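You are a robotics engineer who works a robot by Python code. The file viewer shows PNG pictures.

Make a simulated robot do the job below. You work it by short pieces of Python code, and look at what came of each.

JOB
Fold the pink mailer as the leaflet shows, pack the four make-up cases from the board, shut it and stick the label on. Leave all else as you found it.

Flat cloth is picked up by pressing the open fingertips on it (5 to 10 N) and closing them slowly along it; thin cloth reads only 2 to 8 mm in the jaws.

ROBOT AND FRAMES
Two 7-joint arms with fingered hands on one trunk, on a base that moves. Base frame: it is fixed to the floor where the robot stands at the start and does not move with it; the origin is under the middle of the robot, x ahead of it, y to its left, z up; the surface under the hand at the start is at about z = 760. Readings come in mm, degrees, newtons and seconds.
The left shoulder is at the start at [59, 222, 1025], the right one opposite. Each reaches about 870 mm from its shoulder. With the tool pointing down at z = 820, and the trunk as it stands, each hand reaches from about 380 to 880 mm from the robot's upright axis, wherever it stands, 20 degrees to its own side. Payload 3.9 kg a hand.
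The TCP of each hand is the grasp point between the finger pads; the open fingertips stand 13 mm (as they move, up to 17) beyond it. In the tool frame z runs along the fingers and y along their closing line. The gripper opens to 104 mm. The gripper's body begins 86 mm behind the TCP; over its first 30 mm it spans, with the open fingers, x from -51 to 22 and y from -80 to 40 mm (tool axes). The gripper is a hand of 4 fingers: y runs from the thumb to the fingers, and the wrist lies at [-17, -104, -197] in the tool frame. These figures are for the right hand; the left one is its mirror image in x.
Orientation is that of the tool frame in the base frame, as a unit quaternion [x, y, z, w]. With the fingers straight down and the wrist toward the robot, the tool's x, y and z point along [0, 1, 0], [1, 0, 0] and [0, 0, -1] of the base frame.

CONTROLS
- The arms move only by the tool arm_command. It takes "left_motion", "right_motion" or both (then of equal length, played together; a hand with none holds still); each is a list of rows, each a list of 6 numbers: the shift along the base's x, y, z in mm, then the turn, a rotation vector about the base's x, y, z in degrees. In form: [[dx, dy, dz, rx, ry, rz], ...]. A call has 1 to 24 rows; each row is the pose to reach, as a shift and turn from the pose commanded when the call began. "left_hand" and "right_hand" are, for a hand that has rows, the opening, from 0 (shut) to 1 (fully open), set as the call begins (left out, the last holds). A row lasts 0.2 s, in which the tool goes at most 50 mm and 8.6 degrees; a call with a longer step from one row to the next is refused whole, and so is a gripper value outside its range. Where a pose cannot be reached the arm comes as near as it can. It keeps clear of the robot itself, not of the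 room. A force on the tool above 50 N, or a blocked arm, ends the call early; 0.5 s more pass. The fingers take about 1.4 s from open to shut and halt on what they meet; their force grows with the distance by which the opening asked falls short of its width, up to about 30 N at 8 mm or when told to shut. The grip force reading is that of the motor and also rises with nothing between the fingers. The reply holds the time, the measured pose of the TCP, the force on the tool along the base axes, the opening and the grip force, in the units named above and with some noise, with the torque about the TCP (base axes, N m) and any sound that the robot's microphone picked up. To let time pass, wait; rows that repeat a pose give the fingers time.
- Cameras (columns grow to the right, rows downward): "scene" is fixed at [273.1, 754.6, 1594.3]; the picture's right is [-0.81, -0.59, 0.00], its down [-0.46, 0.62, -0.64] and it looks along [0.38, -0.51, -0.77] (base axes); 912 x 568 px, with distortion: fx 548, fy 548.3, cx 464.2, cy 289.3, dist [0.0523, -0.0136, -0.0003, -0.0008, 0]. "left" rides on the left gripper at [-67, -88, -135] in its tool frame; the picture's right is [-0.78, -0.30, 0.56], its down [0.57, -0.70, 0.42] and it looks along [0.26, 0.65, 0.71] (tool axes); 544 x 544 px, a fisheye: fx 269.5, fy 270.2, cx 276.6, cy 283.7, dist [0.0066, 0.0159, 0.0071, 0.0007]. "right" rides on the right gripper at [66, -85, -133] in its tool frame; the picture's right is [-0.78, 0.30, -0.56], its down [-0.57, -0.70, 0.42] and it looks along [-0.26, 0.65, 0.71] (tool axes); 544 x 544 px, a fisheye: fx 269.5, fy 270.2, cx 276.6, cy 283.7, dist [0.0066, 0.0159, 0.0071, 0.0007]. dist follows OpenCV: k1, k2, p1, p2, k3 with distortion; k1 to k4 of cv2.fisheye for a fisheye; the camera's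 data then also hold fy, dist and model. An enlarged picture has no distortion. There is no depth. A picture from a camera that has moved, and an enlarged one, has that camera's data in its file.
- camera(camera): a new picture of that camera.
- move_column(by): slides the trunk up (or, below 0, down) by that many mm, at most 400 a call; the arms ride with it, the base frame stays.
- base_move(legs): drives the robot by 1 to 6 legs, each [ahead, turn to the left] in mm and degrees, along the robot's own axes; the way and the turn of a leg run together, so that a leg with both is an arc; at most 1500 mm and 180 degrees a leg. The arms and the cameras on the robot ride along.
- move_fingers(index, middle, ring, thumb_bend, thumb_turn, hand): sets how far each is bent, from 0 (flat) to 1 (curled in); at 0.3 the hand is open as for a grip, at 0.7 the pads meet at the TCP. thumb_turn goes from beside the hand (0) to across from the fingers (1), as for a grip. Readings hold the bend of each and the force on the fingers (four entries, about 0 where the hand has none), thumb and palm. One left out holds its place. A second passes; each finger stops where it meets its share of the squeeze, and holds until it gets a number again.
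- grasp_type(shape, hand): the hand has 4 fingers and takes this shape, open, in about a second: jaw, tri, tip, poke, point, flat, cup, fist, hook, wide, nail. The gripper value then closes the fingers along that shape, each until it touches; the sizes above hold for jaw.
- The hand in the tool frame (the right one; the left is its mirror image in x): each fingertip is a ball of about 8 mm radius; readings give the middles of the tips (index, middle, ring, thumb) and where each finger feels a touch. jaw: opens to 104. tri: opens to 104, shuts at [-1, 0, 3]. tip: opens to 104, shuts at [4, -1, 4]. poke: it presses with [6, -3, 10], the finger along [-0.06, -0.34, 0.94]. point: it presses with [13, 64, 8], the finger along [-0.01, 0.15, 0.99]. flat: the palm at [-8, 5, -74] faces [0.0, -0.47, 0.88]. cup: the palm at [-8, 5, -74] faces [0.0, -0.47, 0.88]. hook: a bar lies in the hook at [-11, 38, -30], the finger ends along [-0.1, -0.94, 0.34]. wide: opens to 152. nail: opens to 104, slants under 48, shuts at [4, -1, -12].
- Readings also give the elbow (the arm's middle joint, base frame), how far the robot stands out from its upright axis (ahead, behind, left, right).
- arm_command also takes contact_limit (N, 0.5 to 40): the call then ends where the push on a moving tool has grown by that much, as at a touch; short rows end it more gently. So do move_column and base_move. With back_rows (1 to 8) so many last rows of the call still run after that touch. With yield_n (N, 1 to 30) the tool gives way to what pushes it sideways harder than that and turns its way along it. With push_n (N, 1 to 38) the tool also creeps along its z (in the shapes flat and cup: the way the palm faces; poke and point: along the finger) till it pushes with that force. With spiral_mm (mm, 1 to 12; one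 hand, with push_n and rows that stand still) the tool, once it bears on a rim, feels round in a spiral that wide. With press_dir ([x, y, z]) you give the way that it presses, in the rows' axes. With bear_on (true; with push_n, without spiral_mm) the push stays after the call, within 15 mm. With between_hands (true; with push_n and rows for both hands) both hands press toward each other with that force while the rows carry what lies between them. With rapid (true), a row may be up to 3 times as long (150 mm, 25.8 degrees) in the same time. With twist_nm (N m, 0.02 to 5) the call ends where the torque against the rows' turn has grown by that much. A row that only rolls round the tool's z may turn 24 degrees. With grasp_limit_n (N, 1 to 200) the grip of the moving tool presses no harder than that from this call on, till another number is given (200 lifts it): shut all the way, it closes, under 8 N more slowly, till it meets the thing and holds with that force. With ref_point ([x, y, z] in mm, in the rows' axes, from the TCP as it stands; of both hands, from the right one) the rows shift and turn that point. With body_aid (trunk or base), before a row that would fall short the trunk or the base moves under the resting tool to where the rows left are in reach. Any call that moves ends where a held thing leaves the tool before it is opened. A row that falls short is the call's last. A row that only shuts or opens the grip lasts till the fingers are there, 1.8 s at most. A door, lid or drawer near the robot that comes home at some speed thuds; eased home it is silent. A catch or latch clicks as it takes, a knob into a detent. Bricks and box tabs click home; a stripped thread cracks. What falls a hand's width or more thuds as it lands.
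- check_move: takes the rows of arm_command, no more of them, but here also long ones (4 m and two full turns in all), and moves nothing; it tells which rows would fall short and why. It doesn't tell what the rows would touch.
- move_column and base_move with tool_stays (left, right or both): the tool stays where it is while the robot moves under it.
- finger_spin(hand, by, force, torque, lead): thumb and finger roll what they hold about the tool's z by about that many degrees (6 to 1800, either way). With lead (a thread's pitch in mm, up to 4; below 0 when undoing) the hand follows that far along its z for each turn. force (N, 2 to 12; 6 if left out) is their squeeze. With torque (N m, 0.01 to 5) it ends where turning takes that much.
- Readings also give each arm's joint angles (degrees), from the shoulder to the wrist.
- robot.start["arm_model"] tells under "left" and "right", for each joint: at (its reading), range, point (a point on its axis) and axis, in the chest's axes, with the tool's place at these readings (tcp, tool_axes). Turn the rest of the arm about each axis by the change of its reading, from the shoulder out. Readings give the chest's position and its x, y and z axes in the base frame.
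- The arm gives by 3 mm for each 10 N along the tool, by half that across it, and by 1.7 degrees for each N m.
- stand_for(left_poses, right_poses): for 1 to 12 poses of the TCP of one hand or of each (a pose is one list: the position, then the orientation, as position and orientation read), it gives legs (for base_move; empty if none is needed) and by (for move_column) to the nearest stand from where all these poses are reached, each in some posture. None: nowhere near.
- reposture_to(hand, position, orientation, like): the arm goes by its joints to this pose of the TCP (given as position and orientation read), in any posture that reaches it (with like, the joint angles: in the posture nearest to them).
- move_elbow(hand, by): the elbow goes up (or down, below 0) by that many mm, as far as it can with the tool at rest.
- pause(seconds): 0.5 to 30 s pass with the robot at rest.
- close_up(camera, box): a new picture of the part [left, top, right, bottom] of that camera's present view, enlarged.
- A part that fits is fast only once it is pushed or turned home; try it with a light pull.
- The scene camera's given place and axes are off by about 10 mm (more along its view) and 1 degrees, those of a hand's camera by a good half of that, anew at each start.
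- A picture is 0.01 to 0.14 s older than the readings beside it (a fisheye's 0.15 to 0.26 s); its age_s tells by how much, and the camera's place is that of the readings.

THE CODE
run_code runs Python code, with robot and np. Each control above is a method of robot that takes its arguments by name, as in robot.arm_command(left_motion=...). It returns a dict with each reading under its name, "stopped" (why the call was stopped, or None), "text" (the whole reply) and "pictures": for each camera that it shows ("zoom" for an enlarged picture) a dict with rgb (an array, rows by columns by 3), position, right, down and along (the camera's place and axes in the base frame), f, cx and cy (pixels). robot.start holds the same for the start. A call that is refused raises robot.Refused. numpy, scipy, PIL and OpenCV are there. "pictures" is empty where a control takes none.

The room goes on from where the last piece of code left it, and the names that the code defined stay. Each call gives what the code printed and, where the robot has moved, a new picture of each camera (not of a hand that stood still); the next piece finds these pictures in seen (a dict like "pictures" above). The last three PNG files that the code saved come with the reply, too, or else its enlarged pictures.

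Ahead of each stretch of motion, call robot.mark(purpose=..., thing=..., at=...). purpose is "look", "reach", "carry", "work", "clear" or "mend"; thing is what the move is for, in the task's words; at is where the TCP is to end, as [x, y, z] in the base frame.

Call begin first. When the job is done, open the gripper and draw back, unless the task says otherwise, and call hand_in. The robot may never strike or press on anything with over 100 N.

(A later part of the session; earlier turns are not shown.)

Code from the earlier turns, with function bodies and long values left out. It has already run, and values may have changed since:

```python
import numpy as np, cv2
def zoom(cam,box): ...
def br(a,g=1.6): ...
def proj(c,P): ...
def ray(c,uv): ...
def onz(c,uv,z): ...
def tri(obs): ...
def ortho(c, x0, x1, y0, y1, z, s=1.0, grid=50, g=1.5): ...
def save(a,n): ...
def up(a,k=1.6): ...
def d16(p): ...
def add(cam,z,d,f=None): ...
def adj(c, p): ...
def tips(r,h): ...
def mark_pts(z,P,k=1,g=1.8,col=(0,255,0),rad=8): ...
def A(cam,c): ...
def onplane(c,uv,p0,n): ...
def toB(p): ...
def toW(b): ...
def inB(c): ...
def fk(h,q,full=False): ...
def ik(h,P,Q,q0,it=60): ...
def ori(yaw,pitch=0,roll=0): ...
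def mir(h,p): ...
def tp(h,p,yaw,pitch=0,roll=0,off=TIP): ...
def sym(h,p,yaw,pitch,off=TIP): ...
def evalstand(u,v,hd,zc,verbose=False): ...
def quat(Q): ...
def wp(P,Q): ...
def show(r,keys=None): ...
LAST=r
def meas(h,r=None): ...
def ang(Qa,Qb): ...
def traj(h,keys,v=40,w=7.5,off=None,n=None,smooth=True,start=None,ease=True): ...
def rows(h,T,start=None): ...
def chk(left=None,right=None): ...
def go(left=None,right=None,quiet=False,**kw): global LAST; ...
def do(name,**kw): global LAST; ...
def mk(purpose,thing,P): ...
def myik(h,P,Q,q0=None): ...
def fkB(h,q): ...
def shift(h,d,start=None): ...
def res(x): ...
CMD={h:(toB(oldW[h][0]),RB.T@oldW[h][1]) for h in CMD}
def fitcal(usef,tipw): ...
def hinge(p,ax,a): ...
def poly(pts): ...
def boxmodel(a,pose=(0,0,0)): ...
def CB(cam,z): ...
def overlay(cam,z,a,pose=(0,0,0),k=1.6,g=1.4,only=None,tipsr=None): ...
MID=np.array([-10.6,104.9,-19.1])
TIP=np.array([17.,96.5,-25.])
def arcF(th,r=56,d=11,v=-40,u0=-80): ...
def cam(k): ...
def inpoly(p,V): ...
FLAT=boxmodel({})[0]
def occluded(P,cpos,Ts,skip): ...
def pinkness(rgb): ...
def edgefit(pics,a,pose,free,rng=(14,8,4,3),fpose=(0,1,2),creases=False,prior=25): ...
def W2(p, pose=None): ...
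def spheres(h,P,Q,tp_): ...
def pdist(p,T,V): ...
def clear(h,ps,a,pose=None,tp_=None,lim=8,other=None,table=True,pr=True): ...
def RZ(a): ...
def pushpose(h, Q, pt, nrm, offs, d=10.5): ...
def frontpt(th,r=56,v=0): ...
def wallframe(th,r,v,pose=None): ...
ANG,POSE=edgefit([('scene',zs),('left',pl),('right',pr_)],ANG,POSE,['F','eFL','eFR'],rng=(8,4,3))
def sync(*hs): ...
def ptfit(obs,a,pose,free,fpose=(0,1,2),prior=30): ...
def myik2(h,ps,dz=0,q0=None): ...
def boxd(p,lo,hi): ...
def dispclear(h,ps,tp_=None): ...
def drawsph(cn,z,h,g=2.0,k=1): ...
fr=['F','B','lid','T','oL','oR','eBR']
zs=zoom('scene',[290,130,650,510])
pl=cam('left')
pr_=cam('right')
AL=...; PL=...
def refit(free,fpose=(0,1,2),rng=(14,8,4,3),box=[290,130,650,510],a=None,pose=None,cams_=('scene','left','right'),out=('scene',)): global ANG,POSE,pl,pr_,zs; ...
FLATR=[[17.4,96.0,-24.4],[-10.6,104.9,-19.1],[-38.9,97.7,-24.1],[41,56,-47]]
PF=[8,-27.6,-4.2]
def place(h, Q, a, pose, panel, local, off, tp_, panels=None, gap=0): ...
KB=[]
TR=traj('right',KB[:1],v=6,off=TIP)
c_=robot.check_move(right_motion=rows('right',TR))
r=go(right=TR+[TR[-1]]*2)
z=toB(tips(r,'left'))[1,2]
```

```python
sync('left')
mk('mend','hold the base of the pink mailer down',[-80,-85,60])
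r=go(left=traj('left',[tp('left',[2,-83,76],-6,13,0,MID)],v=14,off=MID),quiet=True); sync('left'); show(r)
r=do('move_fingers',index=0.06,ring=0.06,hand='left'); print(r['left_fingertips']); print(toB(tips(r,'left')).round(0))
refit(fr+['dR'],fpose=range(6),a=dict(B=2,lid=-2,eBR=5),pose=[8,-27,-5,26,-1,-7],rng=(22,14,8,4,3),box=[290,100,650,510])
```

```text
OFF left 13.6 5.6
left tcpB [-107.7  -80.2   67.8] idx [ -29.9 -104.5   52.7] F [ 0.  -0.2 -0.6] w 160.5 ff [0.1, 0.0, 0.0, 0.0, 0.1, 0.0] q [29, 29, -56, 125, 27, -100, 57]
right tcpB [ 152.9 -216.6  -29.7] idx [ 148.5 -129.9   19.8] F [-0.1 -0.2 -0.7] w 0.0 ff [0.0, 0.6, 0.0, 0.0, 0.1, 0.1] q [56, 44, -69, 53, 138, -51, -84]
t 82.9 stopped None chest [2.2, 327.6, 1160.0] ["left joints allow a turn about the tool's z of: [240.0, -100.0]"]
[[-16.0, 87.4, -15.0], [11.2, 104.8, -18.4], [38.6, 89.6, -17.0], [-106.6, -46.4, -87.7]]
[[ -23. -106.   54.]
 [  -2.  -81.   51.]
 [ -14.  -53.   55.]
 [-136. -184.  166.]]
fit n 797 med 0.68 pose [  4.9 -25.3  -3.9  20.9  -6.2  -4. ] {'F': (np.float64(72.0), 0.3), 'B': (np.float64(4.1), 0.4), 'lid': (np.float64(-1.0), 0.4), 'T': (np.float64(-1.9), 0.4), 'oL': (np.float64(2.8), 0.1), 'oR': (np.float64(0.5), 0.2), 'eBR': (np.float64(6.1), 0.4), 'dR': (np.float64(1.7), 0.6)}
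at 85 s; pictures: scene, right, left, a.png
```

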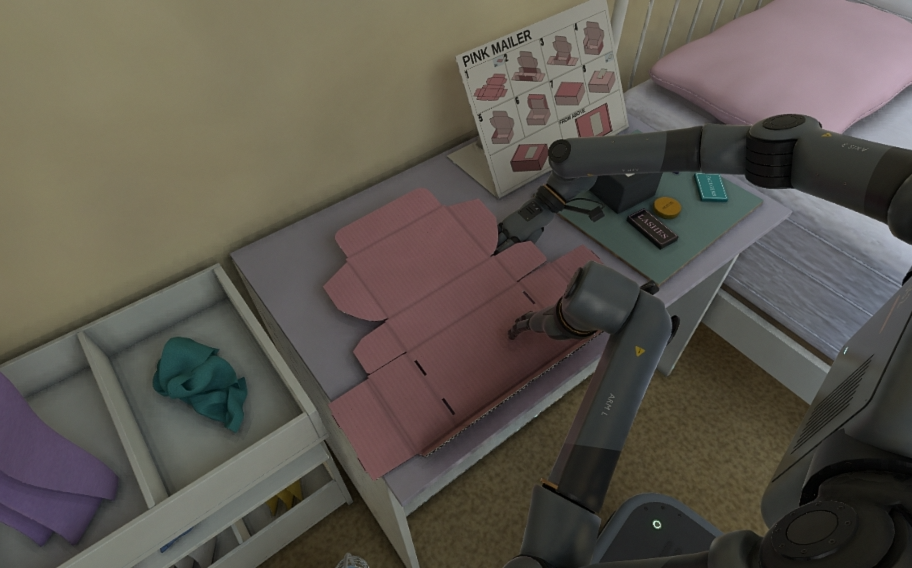

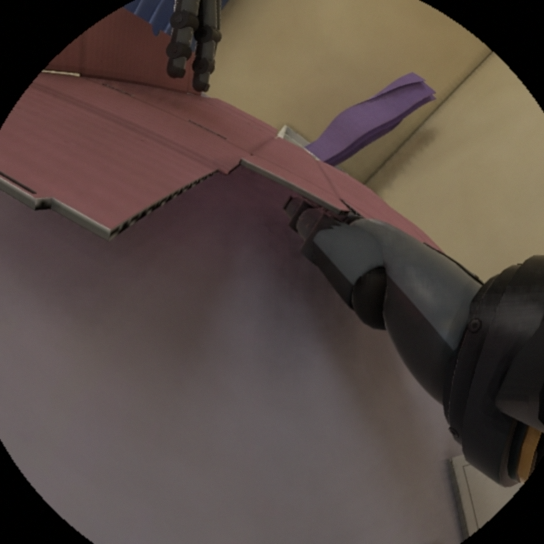

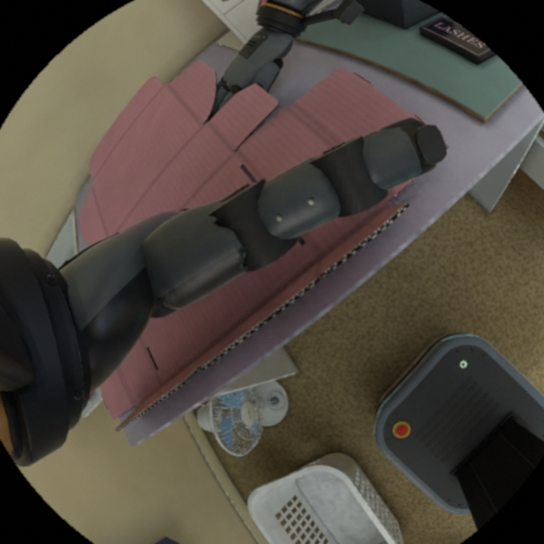

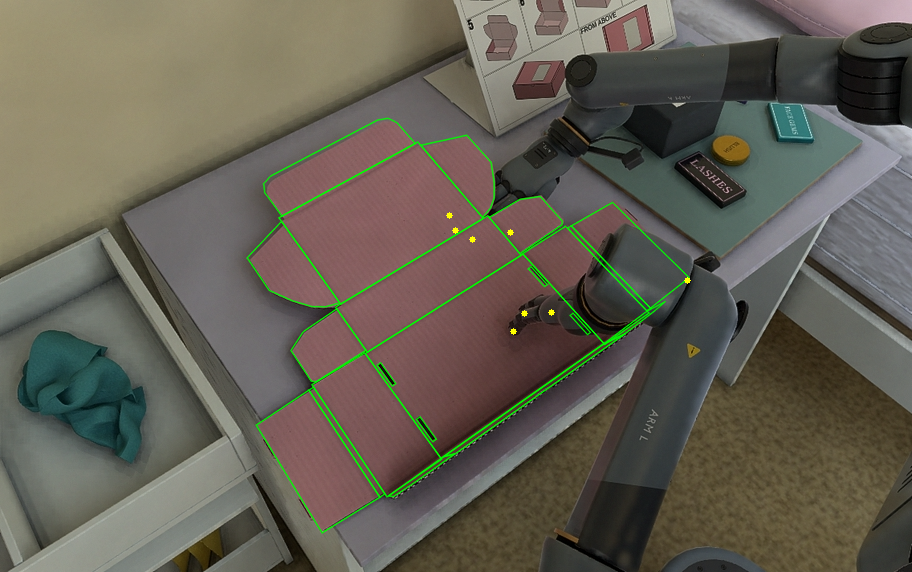

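```python
PF=[6,-26,-3.9]
H1_=tp('left',[40,-84,45],-5,10,0,MID); H2_=tp('left',[42,-84,6],-5,10,0,MID)
clear('left',H1_,ANG,POSE,lim=10,table=False)
for B in(110,120,130): clear('left',H2_,dict(F=72,B=B),PF,lim=10,table=False)
TL=traj('left',[H1_],v=14,off=MID,ease=False); TL+=traj('left',[H2_],v=5,off=MID,start=TL[-1],ease=False)
mk('work','hold the base of the pink mailer down',H2_[0])
r=go(left=TL+[TL[-1]]); print(toB(tips(r,'left')).round(0))
z=toB(tips(r,'left'))[1,2]
refit(fr+['dR'],fpose=range(6),a=dict(B=32 if z<12 else 20,lid=0,eBR=20),pose=PF+[0,0,0] if z<12 else PF+[6,-4,0],rng=(22,14,8,4,3),box=[290,100,650,510])
```

```text
itip-base:6 mtip-base:7
   itip-base:-3 mtip-base:-3 rtip-base:-2 mdp-base:7 idp-base:7 rdp-base:9
   itip-base:-3 mtip-base:-3 rtip-base:-2 mdp-base:7 idp-base:7 rdp-base:9
   wrist-T:-31 itip-base:-3 mtip-base:-3 rtip-base:-2 ring-lid:0 ring-T:0 mdp-base:7 idp-base:7 mmcp-lid:8
left tcpB [-65.1 -85.8   9.8] idx [  25.8 -109.2   15.7] F [-2.3  1.5 10.5] w 163.7 ff [0.6, 9.4, 0.3, 0.0, 0.1, 0.1] q [27, 30, -63, 115, 12, -83, 61]
right tcpB [ 152.8 -216.7  -32.7] idx [ 148.3 -129.5   15.9] F [ 1.3 -1.9 -6.7] w 0.0 ff [0.7, 1.0, 0.1, 0.0, 4.6, 0.0] q [57, 44, -69, 52, 137, -51, -84]
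t 87.8 stopped None chest [0.9, 328.6, 1161.0] ["left joints allow a turn about the tool's z of: [230.0, -50.0]"]
[[  26. -109.   16.]
 [  44.  -84.   16.]
 [  32.  -56.   17.]
 [-108. -189.  103.]]
fit n 832 med 0.59 pose [  8.7 -24.9  -3.5   6.9  -5.1   0.2] {'F': (np.float64(70.2), 0.2), 'B': (np.float64(19.3), 0.4), 'lid': (np.float64(-1.9), 0.4), 'T': (np.float64(-0.5), 0.3), 'oL': (np.float64(2.3), 0.1), 'oR': (np.float64(1.1), 0.2), 'eBR': (np.float64(23.7), 0.5), 'dR': (np.float64(3.0), 0.6)}
at 88 s; pictures: scene, right, left, a.png
```

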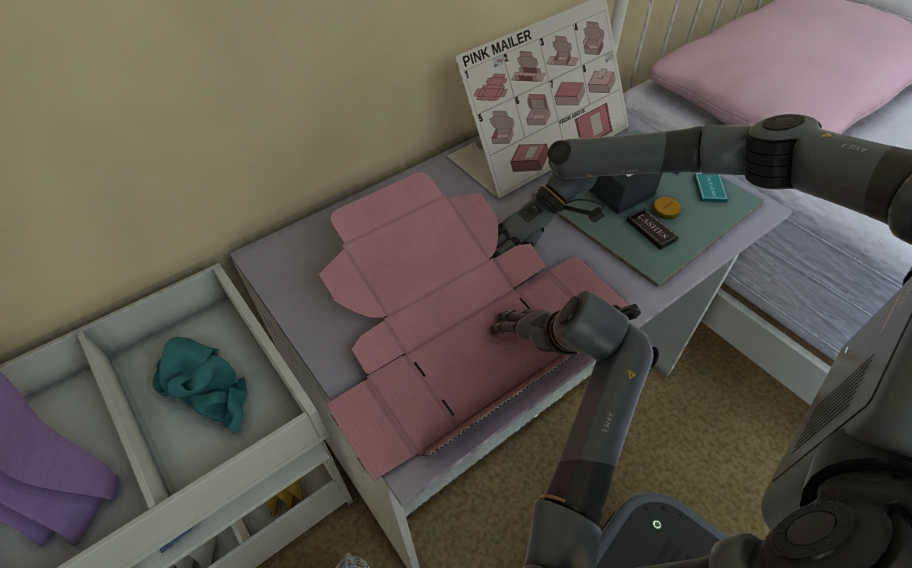

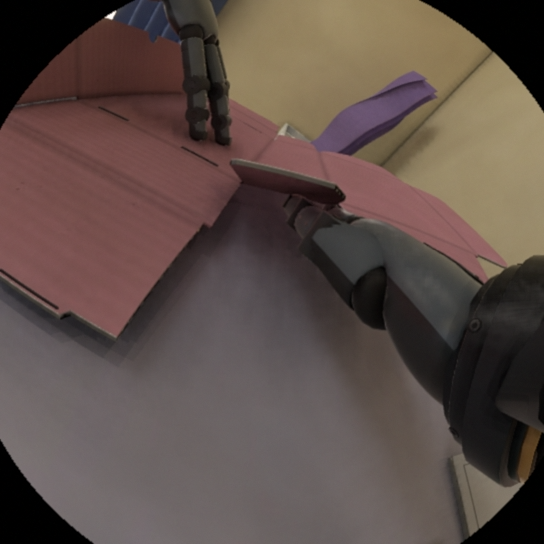

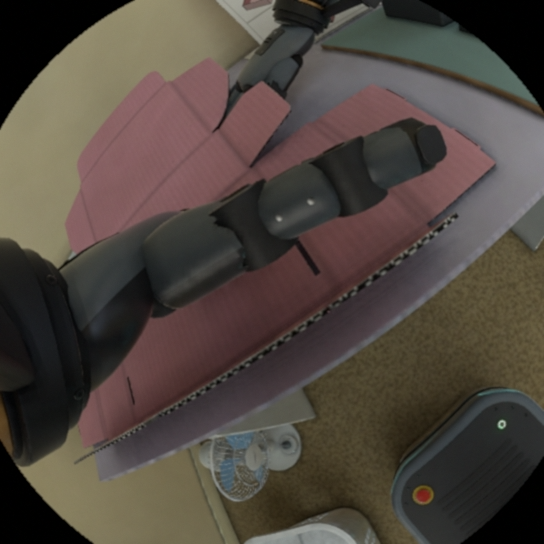

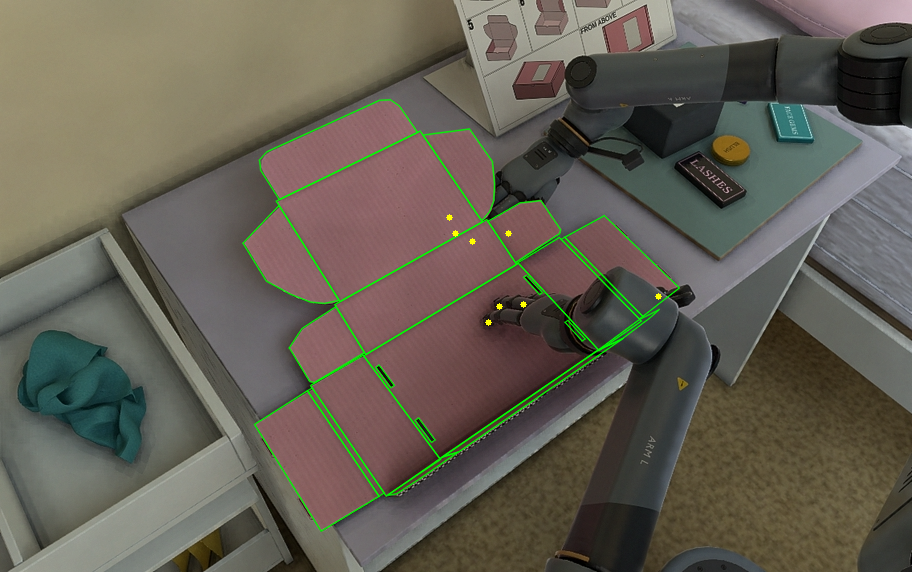

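```python
r=go(left=[CMD['left']]*6,push_n=20,press_dir=[0,0,-1],bear_on=True); print(toB(tips(r,'left')).round(0)); print(toB(tips(r,'right')).round(0))
refit(fr+['dR'],fpose=range(6),a=dict(B=28),pose=POSE[:3]+[1,-1,0],rng=(22,14,8,4,3),box=[290,100,650,510])
```

```text
left tcpB [-63.6 -85.8  -1.7] idx [  25.7 -108.9    5.7] F [-0.9  1.1 12.6] w 163.2 ff [2.6, 5.3, 5.2, 0.1, 0.1, 0.0] q [26, 29, -63, 114, 11, -81, 61]
right tcpB [ 152.9 -215.4  -31.7] idx [ 148.5 -128.2   16.6] F [ 0.7 -1.9 -4.9] w 0.0 ff [1.6, 1.7, 0.0, 0.0, 2.9, 0.1] q [56, 44, -69, 52, 137, -51, -84]
t 90.0 stopped None chest [0.6, 328.4, 1161.1] ["left joints allow a turn about the tool's z of: [230.0, -50.0]"]
[[  26. -109.    6.]
 [  45.  -83.    4.]
 [  33.  -55.    4.]
 [-107. -189.   91.]]
[[ 149. -128.   17.]
 [ 177. -121.   13.]
 [ 205. -134.   14.]
 [ 116. -169.   29.]]
fit n 814 med 0.72 pose [  9.1 -24.2  -3.3   0.7  -0.1  -0. ] {'F': (np.float64(69.8), 0.3), 'B': (np.float64(36.3), 0.5), 'lid': (np.float64(-9.2), 0.7), 'T': (np.float64(0.9), 0.5), 'oL': (np.float64(2.3), 0.2), 'oR': (np.float64(0.5), 0.2), 'eBR': (np.float64(-0.0), 0.8), 'dR': (np.float64(2.3), 0.6)}
at 90 s; pictures: scene, right, left, a.png
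```

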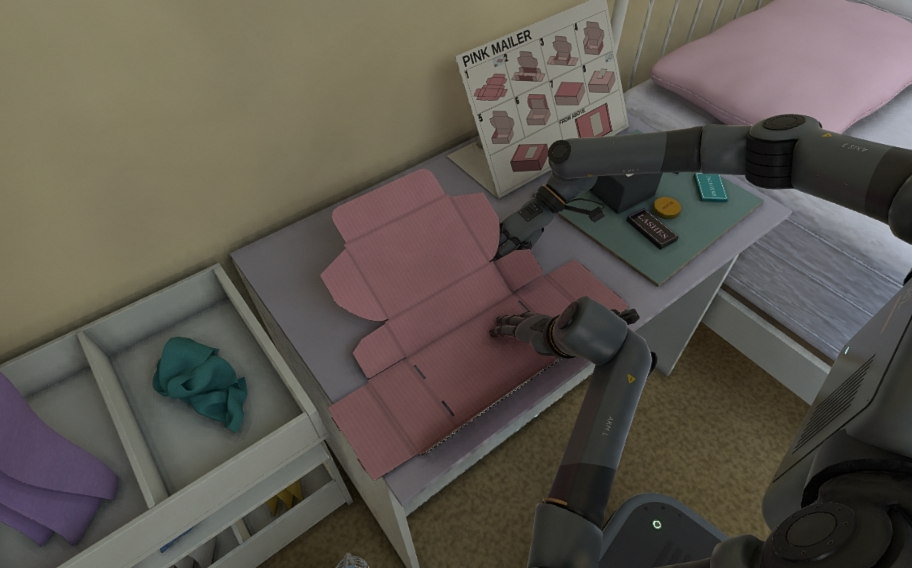

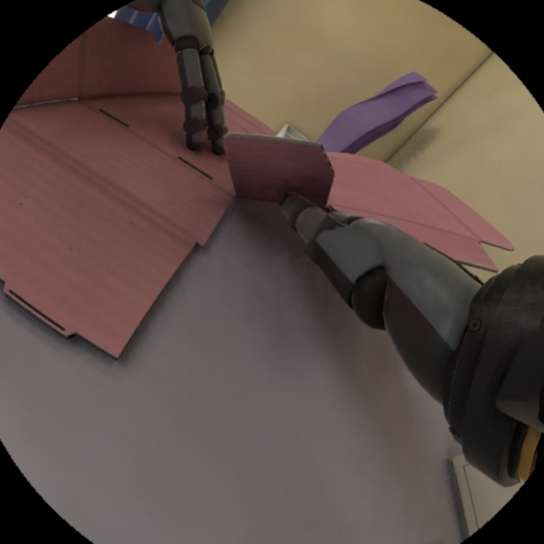

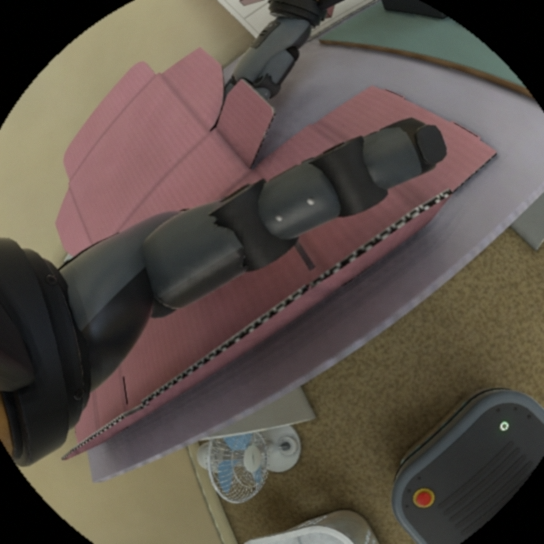

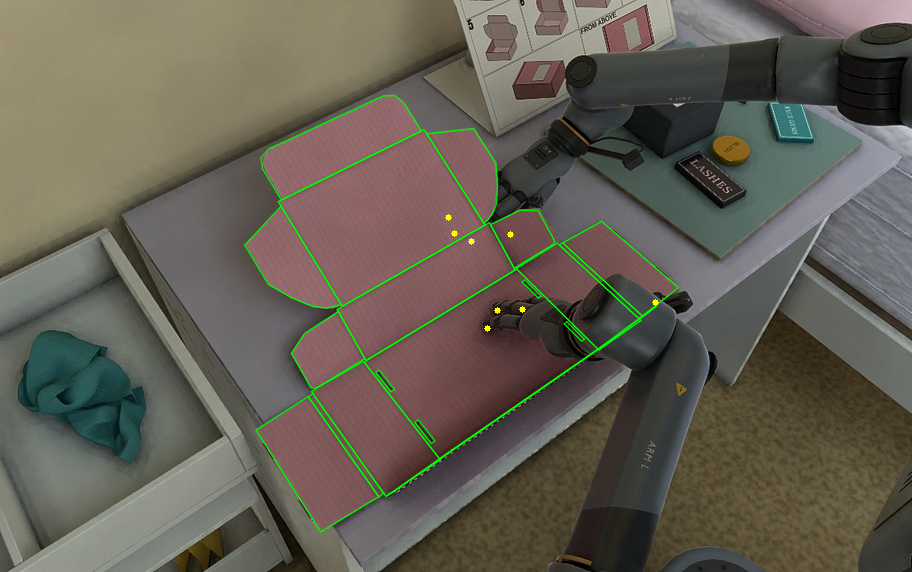

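```python
PF=[9,-24.5,-3.4]
KB=[]
for th,r_,v,o in[(55,57,-70,(84,-13,3)),(72,46,-58,(86,-10,4)),(90,41,-56,(90,-6,6)),(108,43,-58,(92,2,8)),(120,50,-62,(90,8,8)),(134,55,-66,(86,15,6)),(150,56,-66,(84,20,4))]:
    ps,who=place('right',ori(*o),dict(F=72,B=th),PF,'B',(80+r_,v),TIP,FLATR,['B','lid']); KB.append(ps)
TR=traj('right',KB[:4],v=8,off=TIP); c_=robot.check_move(right_motion=rows('right',TR)); print(c_['text'][:100])
mk('work','back wall of the pink mailer',KB[3][0])
r=go(right=TR+[TR[-1]]*2); print(toB(tips(r,'left')).round(0)); print(toB(tips(r,'right')).round(0))
refit(['F','B','lid','eBR'],a=dict(B=104,lid=0,eBR=15,oL=0,oR=0,T=0,dR=0),pose=PF,rng=(30,22,14,8,4,3),box=[290,100,650,510],out=('scene','right'))
```

```text
every row is in reach
right fingertips at the last pose, as now bent (base frame): [[599.0, 241.0, 8
left tcpB [-62.5 -84.8  -2.4] idx [  28.2 -106.3    6.5] F [-4.3  7.8 18.9] w 163.3 ff [8.9, 5.8, 8.1, 0.1, 0.0, 0.0] q [26, 30, -64, 114, 8, -80, 62]
right tcpB [ 106.4 -186.8   19.4] idx [ 91.9 -91.3  42.4] F [ 7.9 -7.7 -4.8] w 96.0 ff [9.0, 0.0, 0.1, 0.0, 8.1, 0.1] q [71, 48, -84, 70, 127, -54, -61]
t 93.7 stopped None chest [1.2, 329.0, 1161.2] ["right joints allow a turn about the tool's z of: [30.0, -30.0]"]
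[[  28. -106.    6.]
 [  45.  -80.    7.]
 [  33.  -52.    6.]
 [-106. -189.   89.]]
[[  92.  -91.   42.]
 [ 118.  -80.   35.]
 [ 147.  -89.   34.]
 [  68. -131.   70.]]
fit n 692 med 0.78 pose [ -0.5 -19.5   5.6] {'F': (np.float64(68.8), 0.2), 'B': (np.float64(90.3), 0.2), 'lid': (np.float64(-1.4), 0.3), 'eBR': (np.float64(0.2), 0.5)}
at 94 s; pictures: scene, right, a.png, b.png
```

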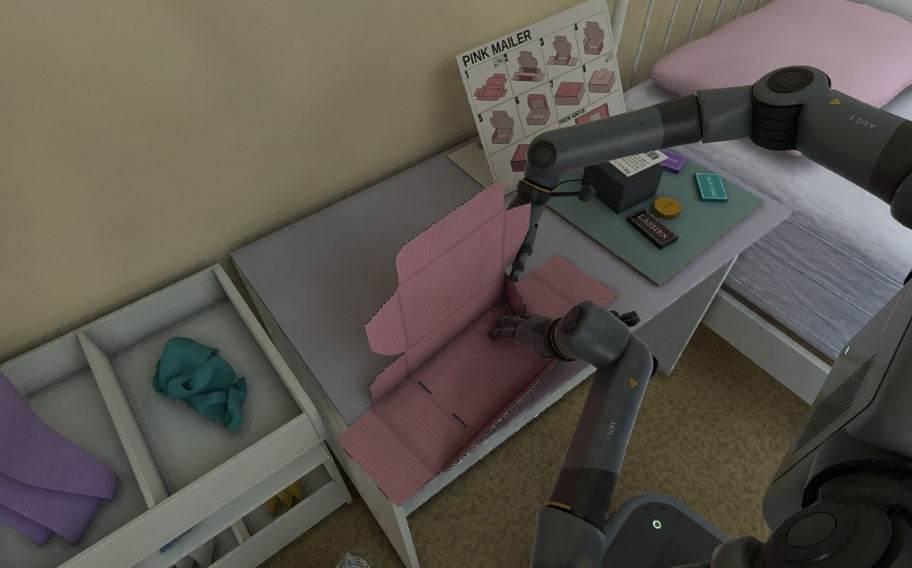

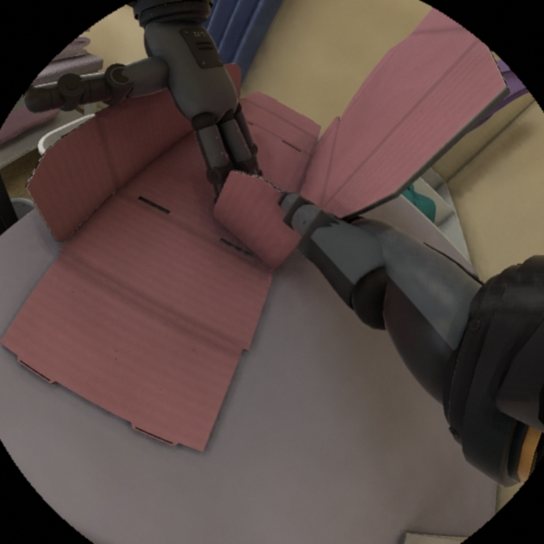

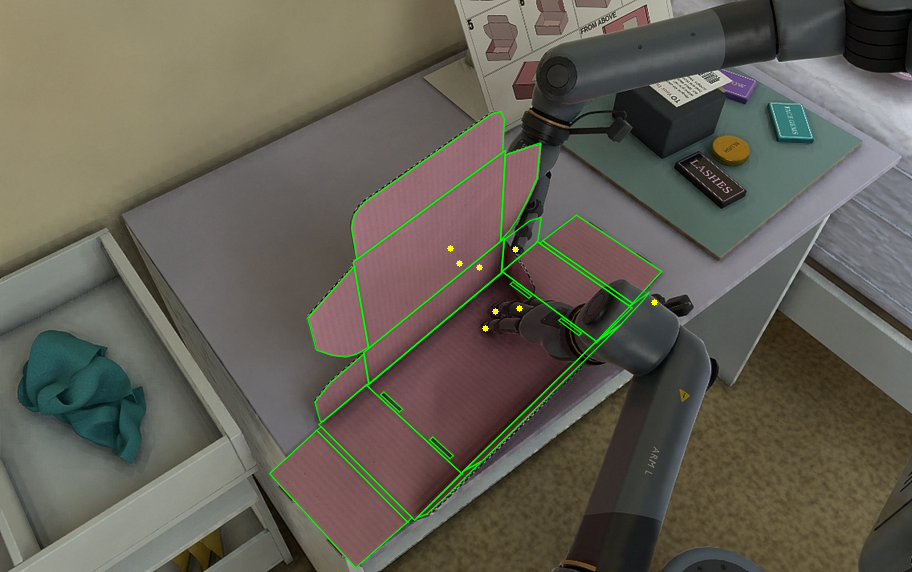

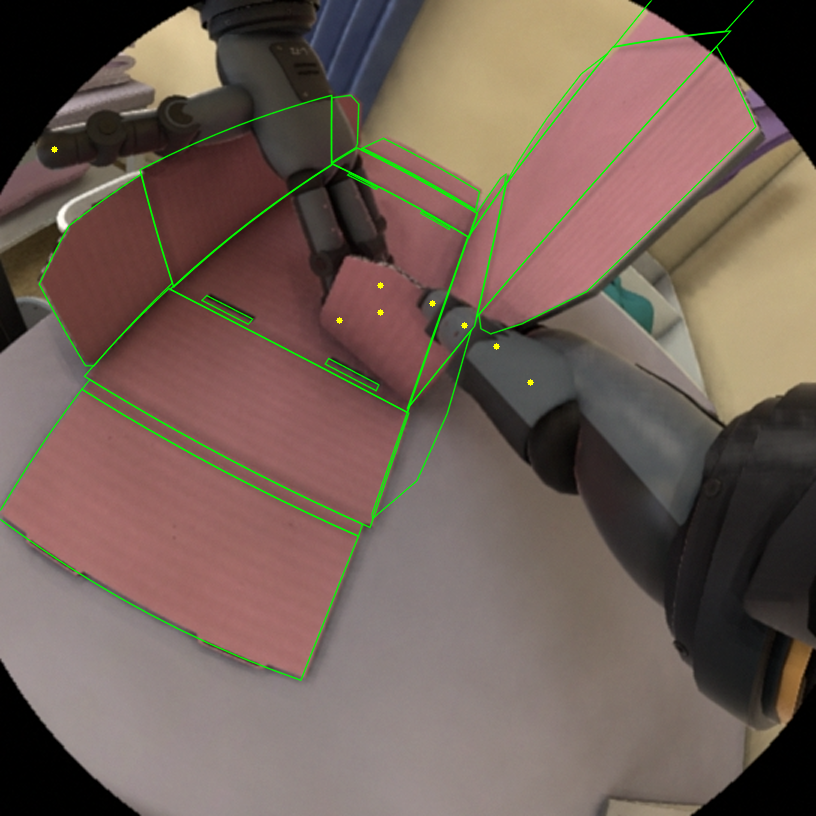

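```python
def L2(p,pose=None):
    pose=pose or POSE; return RZ(-pose[2])@(np.array(p,float)-[pose[0],pose[1],0])
def lp(h,p,yaw,pitch=0,roll=0,off=TIP,pose=None):
    pose=pose or POSE; return tp(h,W2(p,pose),yaw+pose[2],pitch,roll,off)
print([L2(x).round(0) for x in toB(tips(LAST,'right'))], [L2(x).round(0) for x in toB(tips(LAST,'left'))])
REL=lp('right',(94,-100,48),90,-10,0); print(myik2('right',REL))
TR=traj('right',[REL],v=6,w=4,off=TIP); c_=robot.check_move(right_motion=rows('right',TR)); print(c_['text'][:100])
mk('mend','back wall of the pink mailer',REL[0])
r=go(right=TR+[TR[-1]]*3); print([L2(x).round(0) for x in toB(tips(LAST,'right'))])
refit(['F','B','lid','eBR'],a=dict(B=84,eBR=50),rng=(14,8,4,3),box=[290,100,650,510],out=('right',))
```

```text
[array([ 85., -81.,  42.]), array([112., -72.,  35.]), array([140., -83.,  34.]), array([  58., -118.,   70.])] [array([ 20., -89.,   6.]), array([ 39., -65.,   7.]), array([ 31., -36.,   6.]), array([-122., -159.,   89.])]
[43, 37, -36, 65, 98, -71, -73] e0 m44
every row is in reach
right fingertips at the last pose, as now bent (base frame): [[608.0, 215.0, 8
left tcpB [-63.9 -86.4  -3.7] idx [  26.9 -108.7    6.4] F [-4.1  5.4 19.9] w 163.6 ff [5.4, 7.5, 6.5, 0.0, 0.1, 0.1] q [26, 29, -64, 113, 8, -80, 62]
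right tcpB [ 127.8 -197.6    8.2] idx [ 103.7 -109.9   48.1] F [1.9 1.2 0.6] w 0.0 ff [2.3, 0.1, 0.0, 0.0, 0.4, 0.0] q [62, 47, -73, 63, 133, -56, -82]
t 96.2 stopped None chest [-0.5, 329.5, 1159.9] ["right joints allow a turn about the tool's z of: [40.0, -30.0]"]
[array([  95., -100.,   48.]), array([122., -89.,  47.]), array([151., -98.,  47.]), array([  69., -142.,   64.])]
fit n 735 med 0.84 pose [ -0.6 -20.5   5.4] {'F': (np.float64(68.8), 0.2), 'B': (np.float64(83.6), 0.2), 'lid': (np.float64(-1.5), 0.3), 'eBR': (np.float64(61.8), 0.4)}
at 96 s; pictures: scene, right, a.png
```

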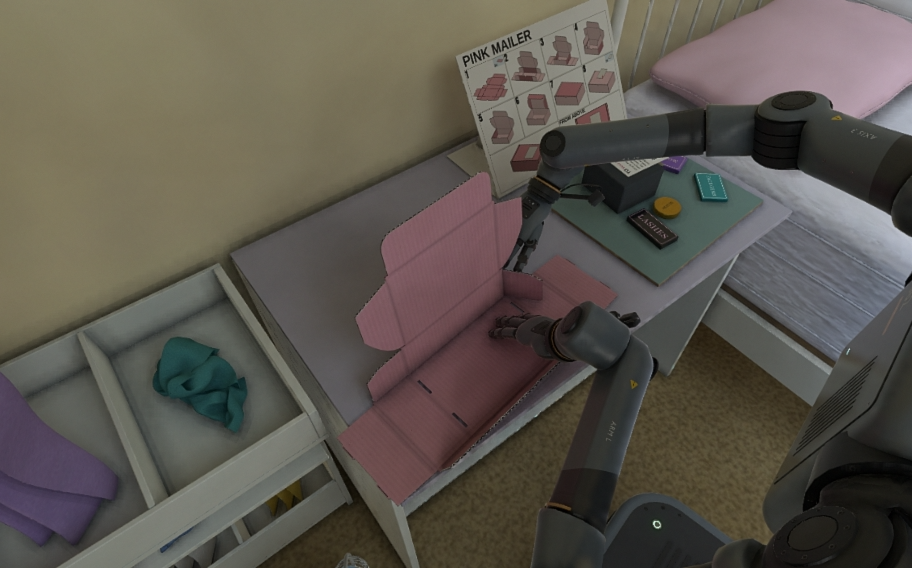

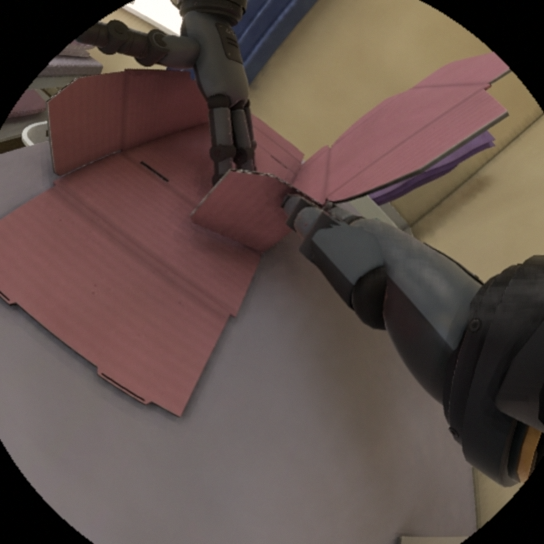

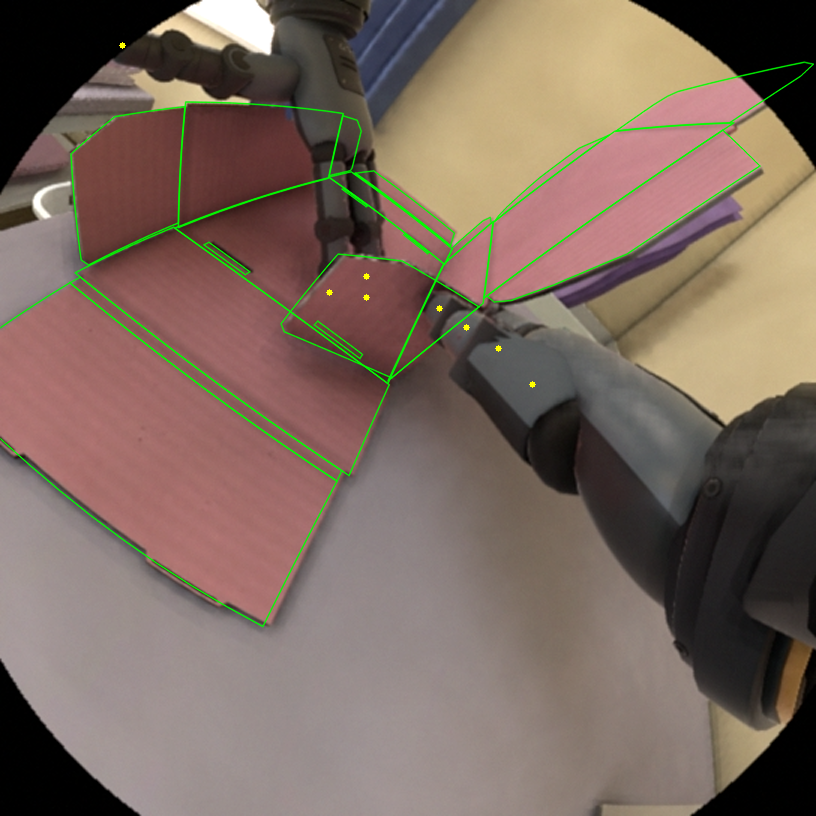

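```python
r=do('pause',seconds=6); print(r['right_finger forces'],r['right_contact_force'],r['left_contact_force'])
```

```text
[2.8, 0.0, 0.0, 0.0, 0.0, 0.1] [2.7, -1.8, -0.6] [-0.9, 5.9, 19.7]
at 102 s; pictures: scene
```

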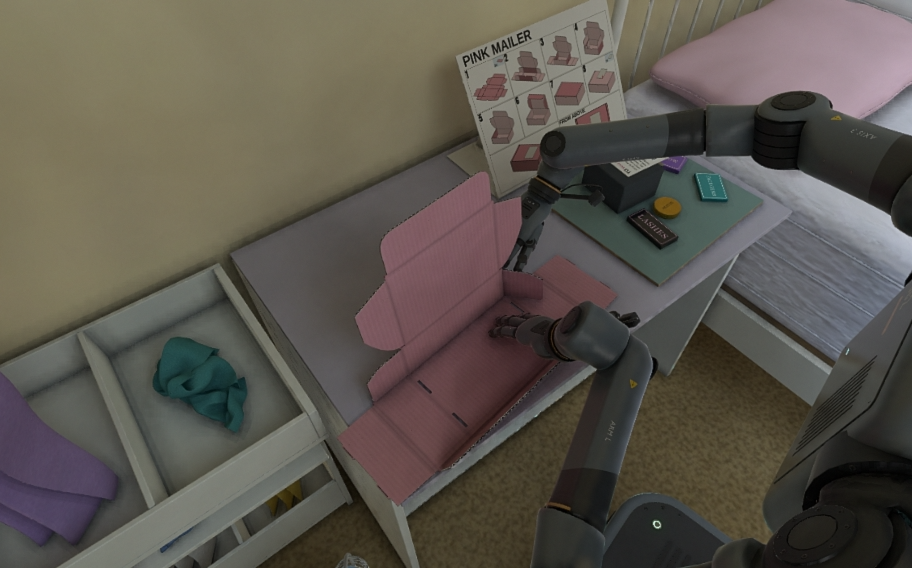

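```python
K=[lp('right',(114,-103,36),84,-12,2),lp('right',(134,-110,20),78,-14,3),lp('right',(132,-150,20),77,-13,3),lp('right',(122,-205,32),76,-8,3)]
for ps,B in zip(K,(62,42,35,35)): print(myik2('right',ps),dispclear('right',ps),end=''); clear('right',ps,dict(F=69,B=B,eBR=62),tp_=FLATR,lim=5)
TR=traj('right',K,v=12,off=TIP); c_=robot.check_move(right_motion=rows('right',TR)); print(c_['text'][:100])
mk('clear','back wall of the pink mailer',K[-1][0])
r=go(right=TR)
refit(['F','B','lid','eBR'],a=dict(B=36,eBR=62),rng=(30,22,14,8,4,3),box=[290,100,650,510],out=('scene',))
```

```text
[42, 34, -33, 60, 96, -69, -72] e0 m46 (77, 'wrist')   idip-B:-6 idip-eBR:-6 imp-eBR:-1 imp-B:0 ipip-dR:1 imp-dR:2 itip-B:3 th10-eBR:3 idip-lid:4
[41, 31, -29, 55, 94, -67, -73] e0 m48 (50, 'wrist')   idip-eBR:0 idip-B:0
[39, 35, -27, 56, 95, -68, -74] e0 m47 (28, 'wrist')   
[37, 44, -30, 64, 98, -69, -69] e0 m46 (23, 'wrist')   
every row is in reach
right fingertips at the last pose, as now bent (base frame): [[618.0, 107.0, 7
left tcpB [-63.2 -85.1  -4.9] idx [  29.  -107.4    5. ] F [-2.2  4.7 18.5] w 163.8 ff [7.5, 8.9, 2.1, 0.1, 0.1, 0.1] q [26, 30, -64, 114, 8, -80, 62]
right tcpB [ 141.1 -305.8   -7.8] idx [ 138.6 -213.4   31.8] F [-0.1  0.4  0.7] w 95.9 ff [0.0, 0.1, 0.0, 0.0, 0.0, 0.0] q [57, 56, -71, 60, 135, -55, -80]
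t 106.3 stopped None chest [-0.6, 329.1, 1159.5] ["right joints allow a turn about the tool's z of: [40.0, -20.0]"]
fit n 859 med 0.62 pose [ -0.9 -20.5   5.4] {'F': (np.float64(69.0), 0.2), 'B': (np.float64(35.2), 0.2), 'lid': (np.float64(-2.4), 0.2), 'eBR': (np.float64(57.9), 0.3)}
at 106 s; pictures: scene, right, a.png
```

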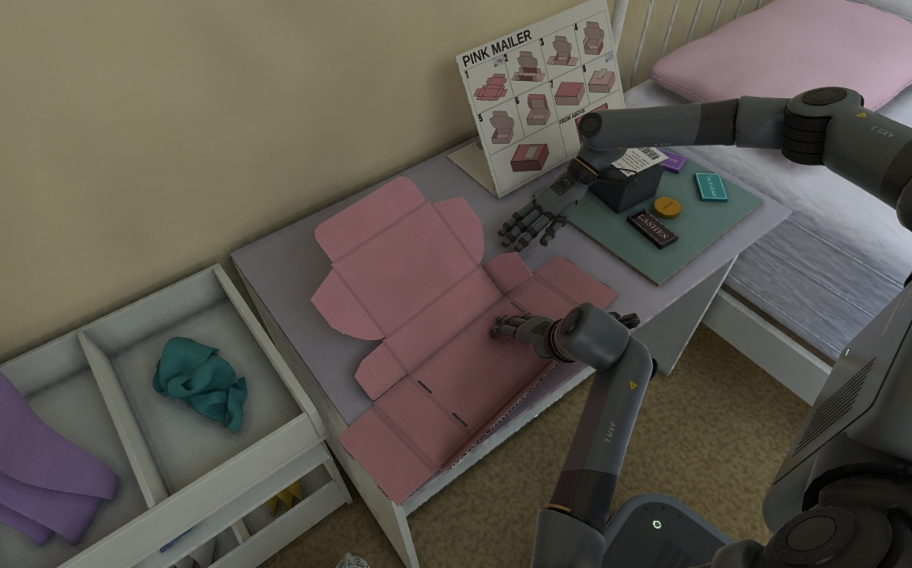

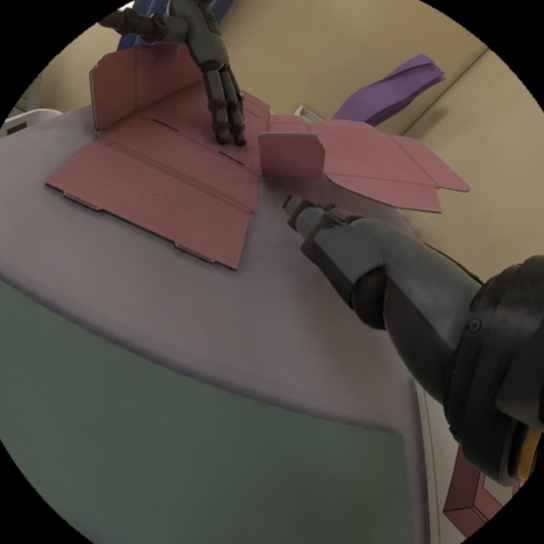

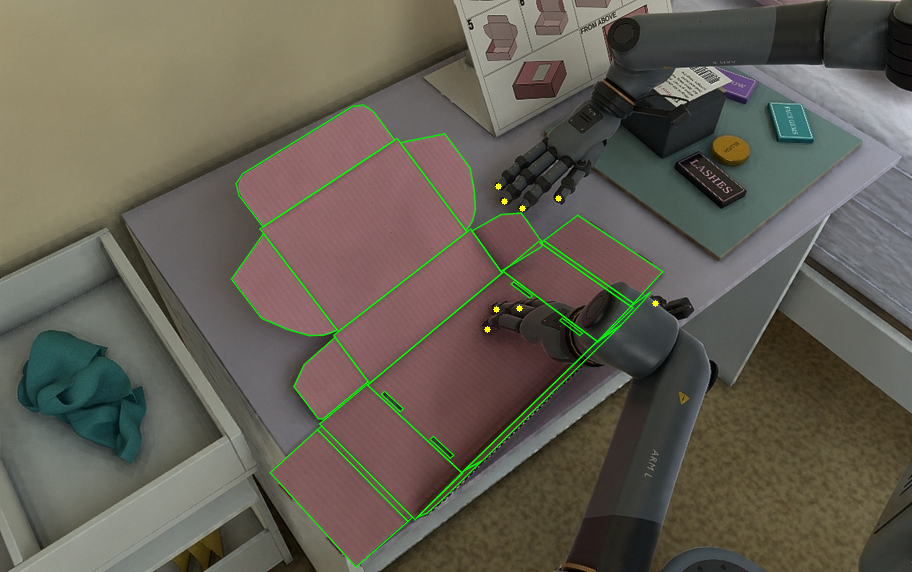

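```python
sync('left'); P,Q=CMD['left']; cen=toB(tips(LAST,'left'))[:3].mean(0); oc=mir('left',Q.T@(cen-P))
Q2=RZ(-9)@Q; tgt=(cen+[-62,-3,0]-Q2@mir('left',oc),Q2)
TL=[CMD['left']]*3+traj('left',[tgt],v=7,off=oc)
mk('carry','pink mailer',tgt[0])
r=go(left=TL,push_n=6,press_dir=[0,0,-1]); print(toB(tips(r,'left')).round(0))
refit(['F','B','lid','eBR'],pose=[-55,-22,0],rng=(40,30,22,14,8,4,3),box=[290,130,650,530],out=('scene',))
```

```text
left tcpB [-126.1  -73.9    2.2] idx [ -40.  -111.9    8.3] F [1.4 1.1 7.2] w 164.0 ff [4.8, 1.4, 1.0, 0.0, 0.1, 0.0] q [20, 38, -65, 126, 10, -79, 55]
right tcpB [ 142.2 -305.5   -9.1] idx [ 139.7 -213.2   30.5] F [-0.1  0.2  0.3] w 95.9 ff [0.0, 0.1, 0.0, 0.0, 0.0, 0.0] q [57, 56, -71, 60, 135, -55, -80]
t 109.4 stopped None chest [1.7, 329.6, 1158.2] ["left joints allow a turn about the tool's z of: [240.0, -70.0]"]
[[ -40. -112.    8.]
 [ -17.  -90.   10.]
 [ -29.  -59.    7.]
 [-184. -169.   97.]]
fit n 800 med 0.74 pose [-51.3 -20.8  -0.7] {'F': (np.float64(67.8), 0.2), 'B': (np.float64(34.1), 0.2), 'lid': (np.float64(-2.7), 0.3), 'eBR': (np.float64(56.9), 0.4)}
at 109 s; pictures: scene, left, a.png
```

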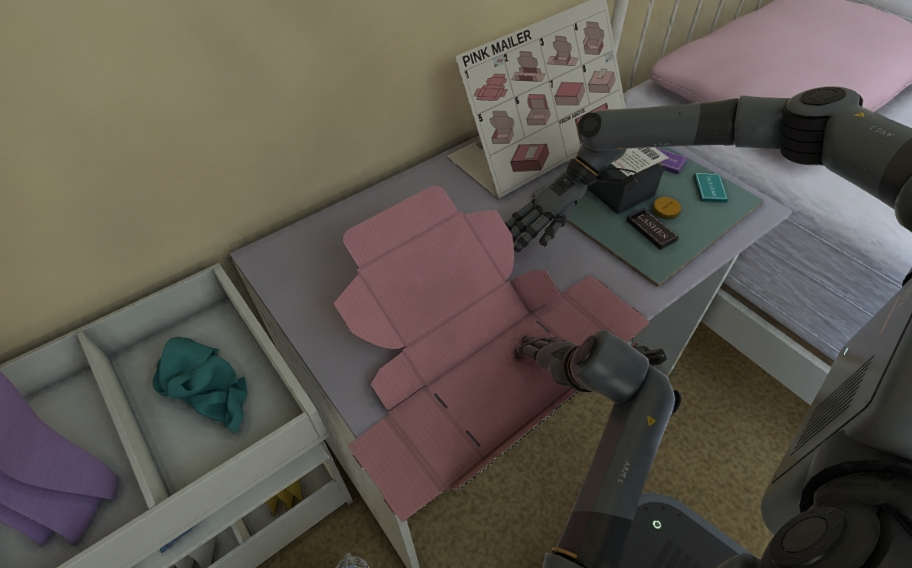

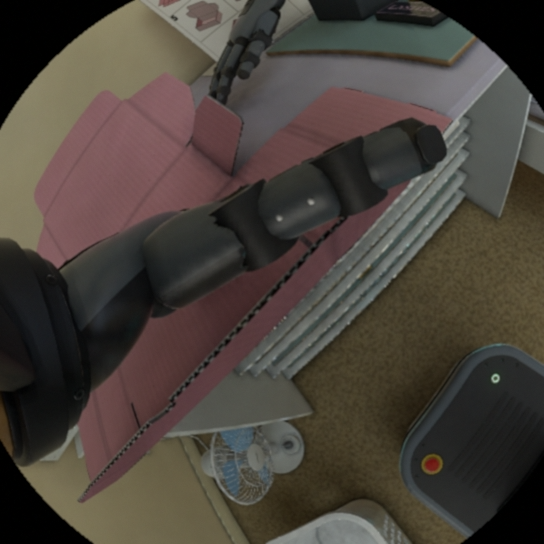

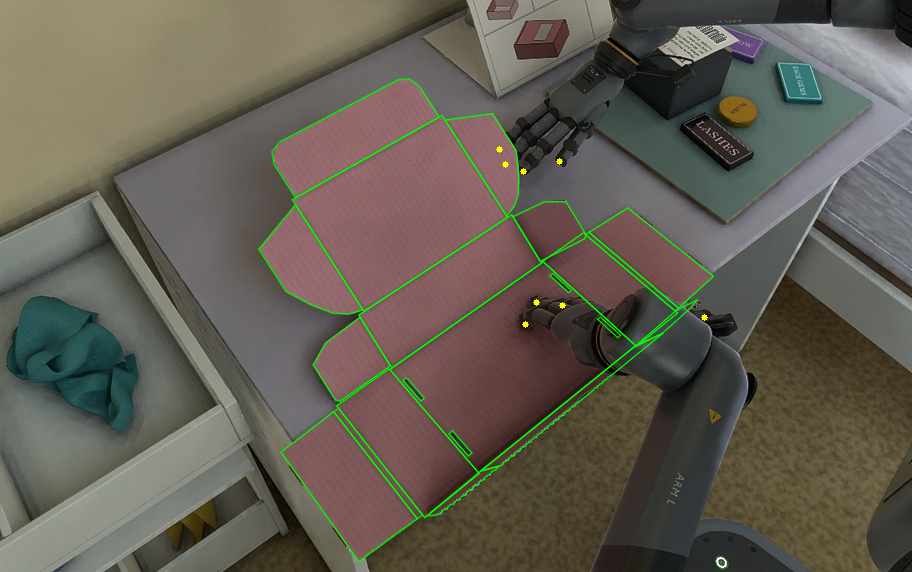

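```python
PN=[-60,-20,-1]
qR=[20,60,-50,120,60,-60,-10]; qL=[20,60,-50,120,60,-60,-10]
for nm,h,p,o in[('earF0','right',(-105,-178,30),(62,5,0)),('earF1','right',(-42,-92,44),(90,15,0)),('pin','right',(15,-35,8),(65,20,0)),('wall0','right',(-72,-185,-14),(35,-8,0)),('wall0b','right',(-72,-185,-14),(55,-12,0)),('wall1','right',(-20,-120,60),(75,0,0)),
    ('pin','left',(15,35,8),(-70,20,0)),('earF0','left',(-105,178,30),(-55,5,0)),('earF1','left',(-42,92,44),(-90,15,0)),('earB0','left',(128,184,14),(-65,-8,0)),('earB0b','left',(128,184,14),(-50,-8,0)),('earB1','left',(55,95,75),(-80,10,0)),('wall0','left',(-72,185,-14),(-35,-8,0)),('wall1','left',(-20,120,60),(-75,0,0))]:
    ps=lp(h,p,*o,pose=PN); print(h,nm,[myik2(h,ps,dz,qR) for dz in(0,50)])
```

```text
right earF0 ['[-5, 98, -55, 144, 15, -27, 36] e52 m0', '[-4, 87, -60, 140, 11, -28, 33] e0 m4']
right earF1 ['[32, 66, -54, 132, 67, -66, -13] e0 m12', '[28, 62, -57, 126, 61, -63, -16] e0 m18']
right pin ['[42, 53, -67, 123, 52, -69, 22] e0 m21', '[36, 49, -67, 117, 45, -67, 19] e0 m27']
right wall0 ['[-23, 72, -53, 130, -40, -32, 82] e0 m14', '[-29, 59, -47, 120, -41, -25, 72] e0 m24']
right wall0b ['[-28, 71, -40, 126, -11, -8, 42] e0 m18', '[-26, 62, -42, 119, 2, -7, 23] e0 m25']
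right wall1 ['[4, 70, -34, 136, 62, -49, -12] e0 m8', '[6, 67, -42, 130, 57, -44, -14] e0 m14']
left pin ['[43, 63, -60, 113, 76, -65, -26] e0 m31', '[38, 58, -61, 107, 70, -63, -28] e0 m37']
left earF0 ['[-16, 99, -17, 125, 108, -34, -53] e0 m19', '[-9, 89, -27, 120, 98, -35, -52] e0 m24']
left earF1 ['[39, 73, -52, 113, 94, -69, -59] e0 m31', '[36, 68, -54, 108, 89, -66, -61] e0 m36']
left earB0 ['[37, 42, -24, 56, 95, -74, -81] e0 m41', '[41, 35, -22, 40, 92, -74, -91] e0 m38']
left earB0b ['[23, 49, -23, 79, 91, -59, -59] e0 m56', '[24, 43, -23, 70, 90, -58, -67] e0 m57']
left earB1 ['[45, 63, -49, 96, 97, -72, -57] e0 m43', '[42, 58, -50, 92, 93, -69, -60] e0 m46']
left wall0 ['[-17, 89, -28, 122, 99, -11, -43] e0 m22', '[12, 88, -72, 114, 61, 7, -7] e0 m30']
left wall1 ['[17, 69, -27, 107, 101, -67, -62] e0 m37', '[17, 65, -32, 102, 97, -64, -66] e0 m42']
at 109 s; pictures: none, as the robot has not moved
```

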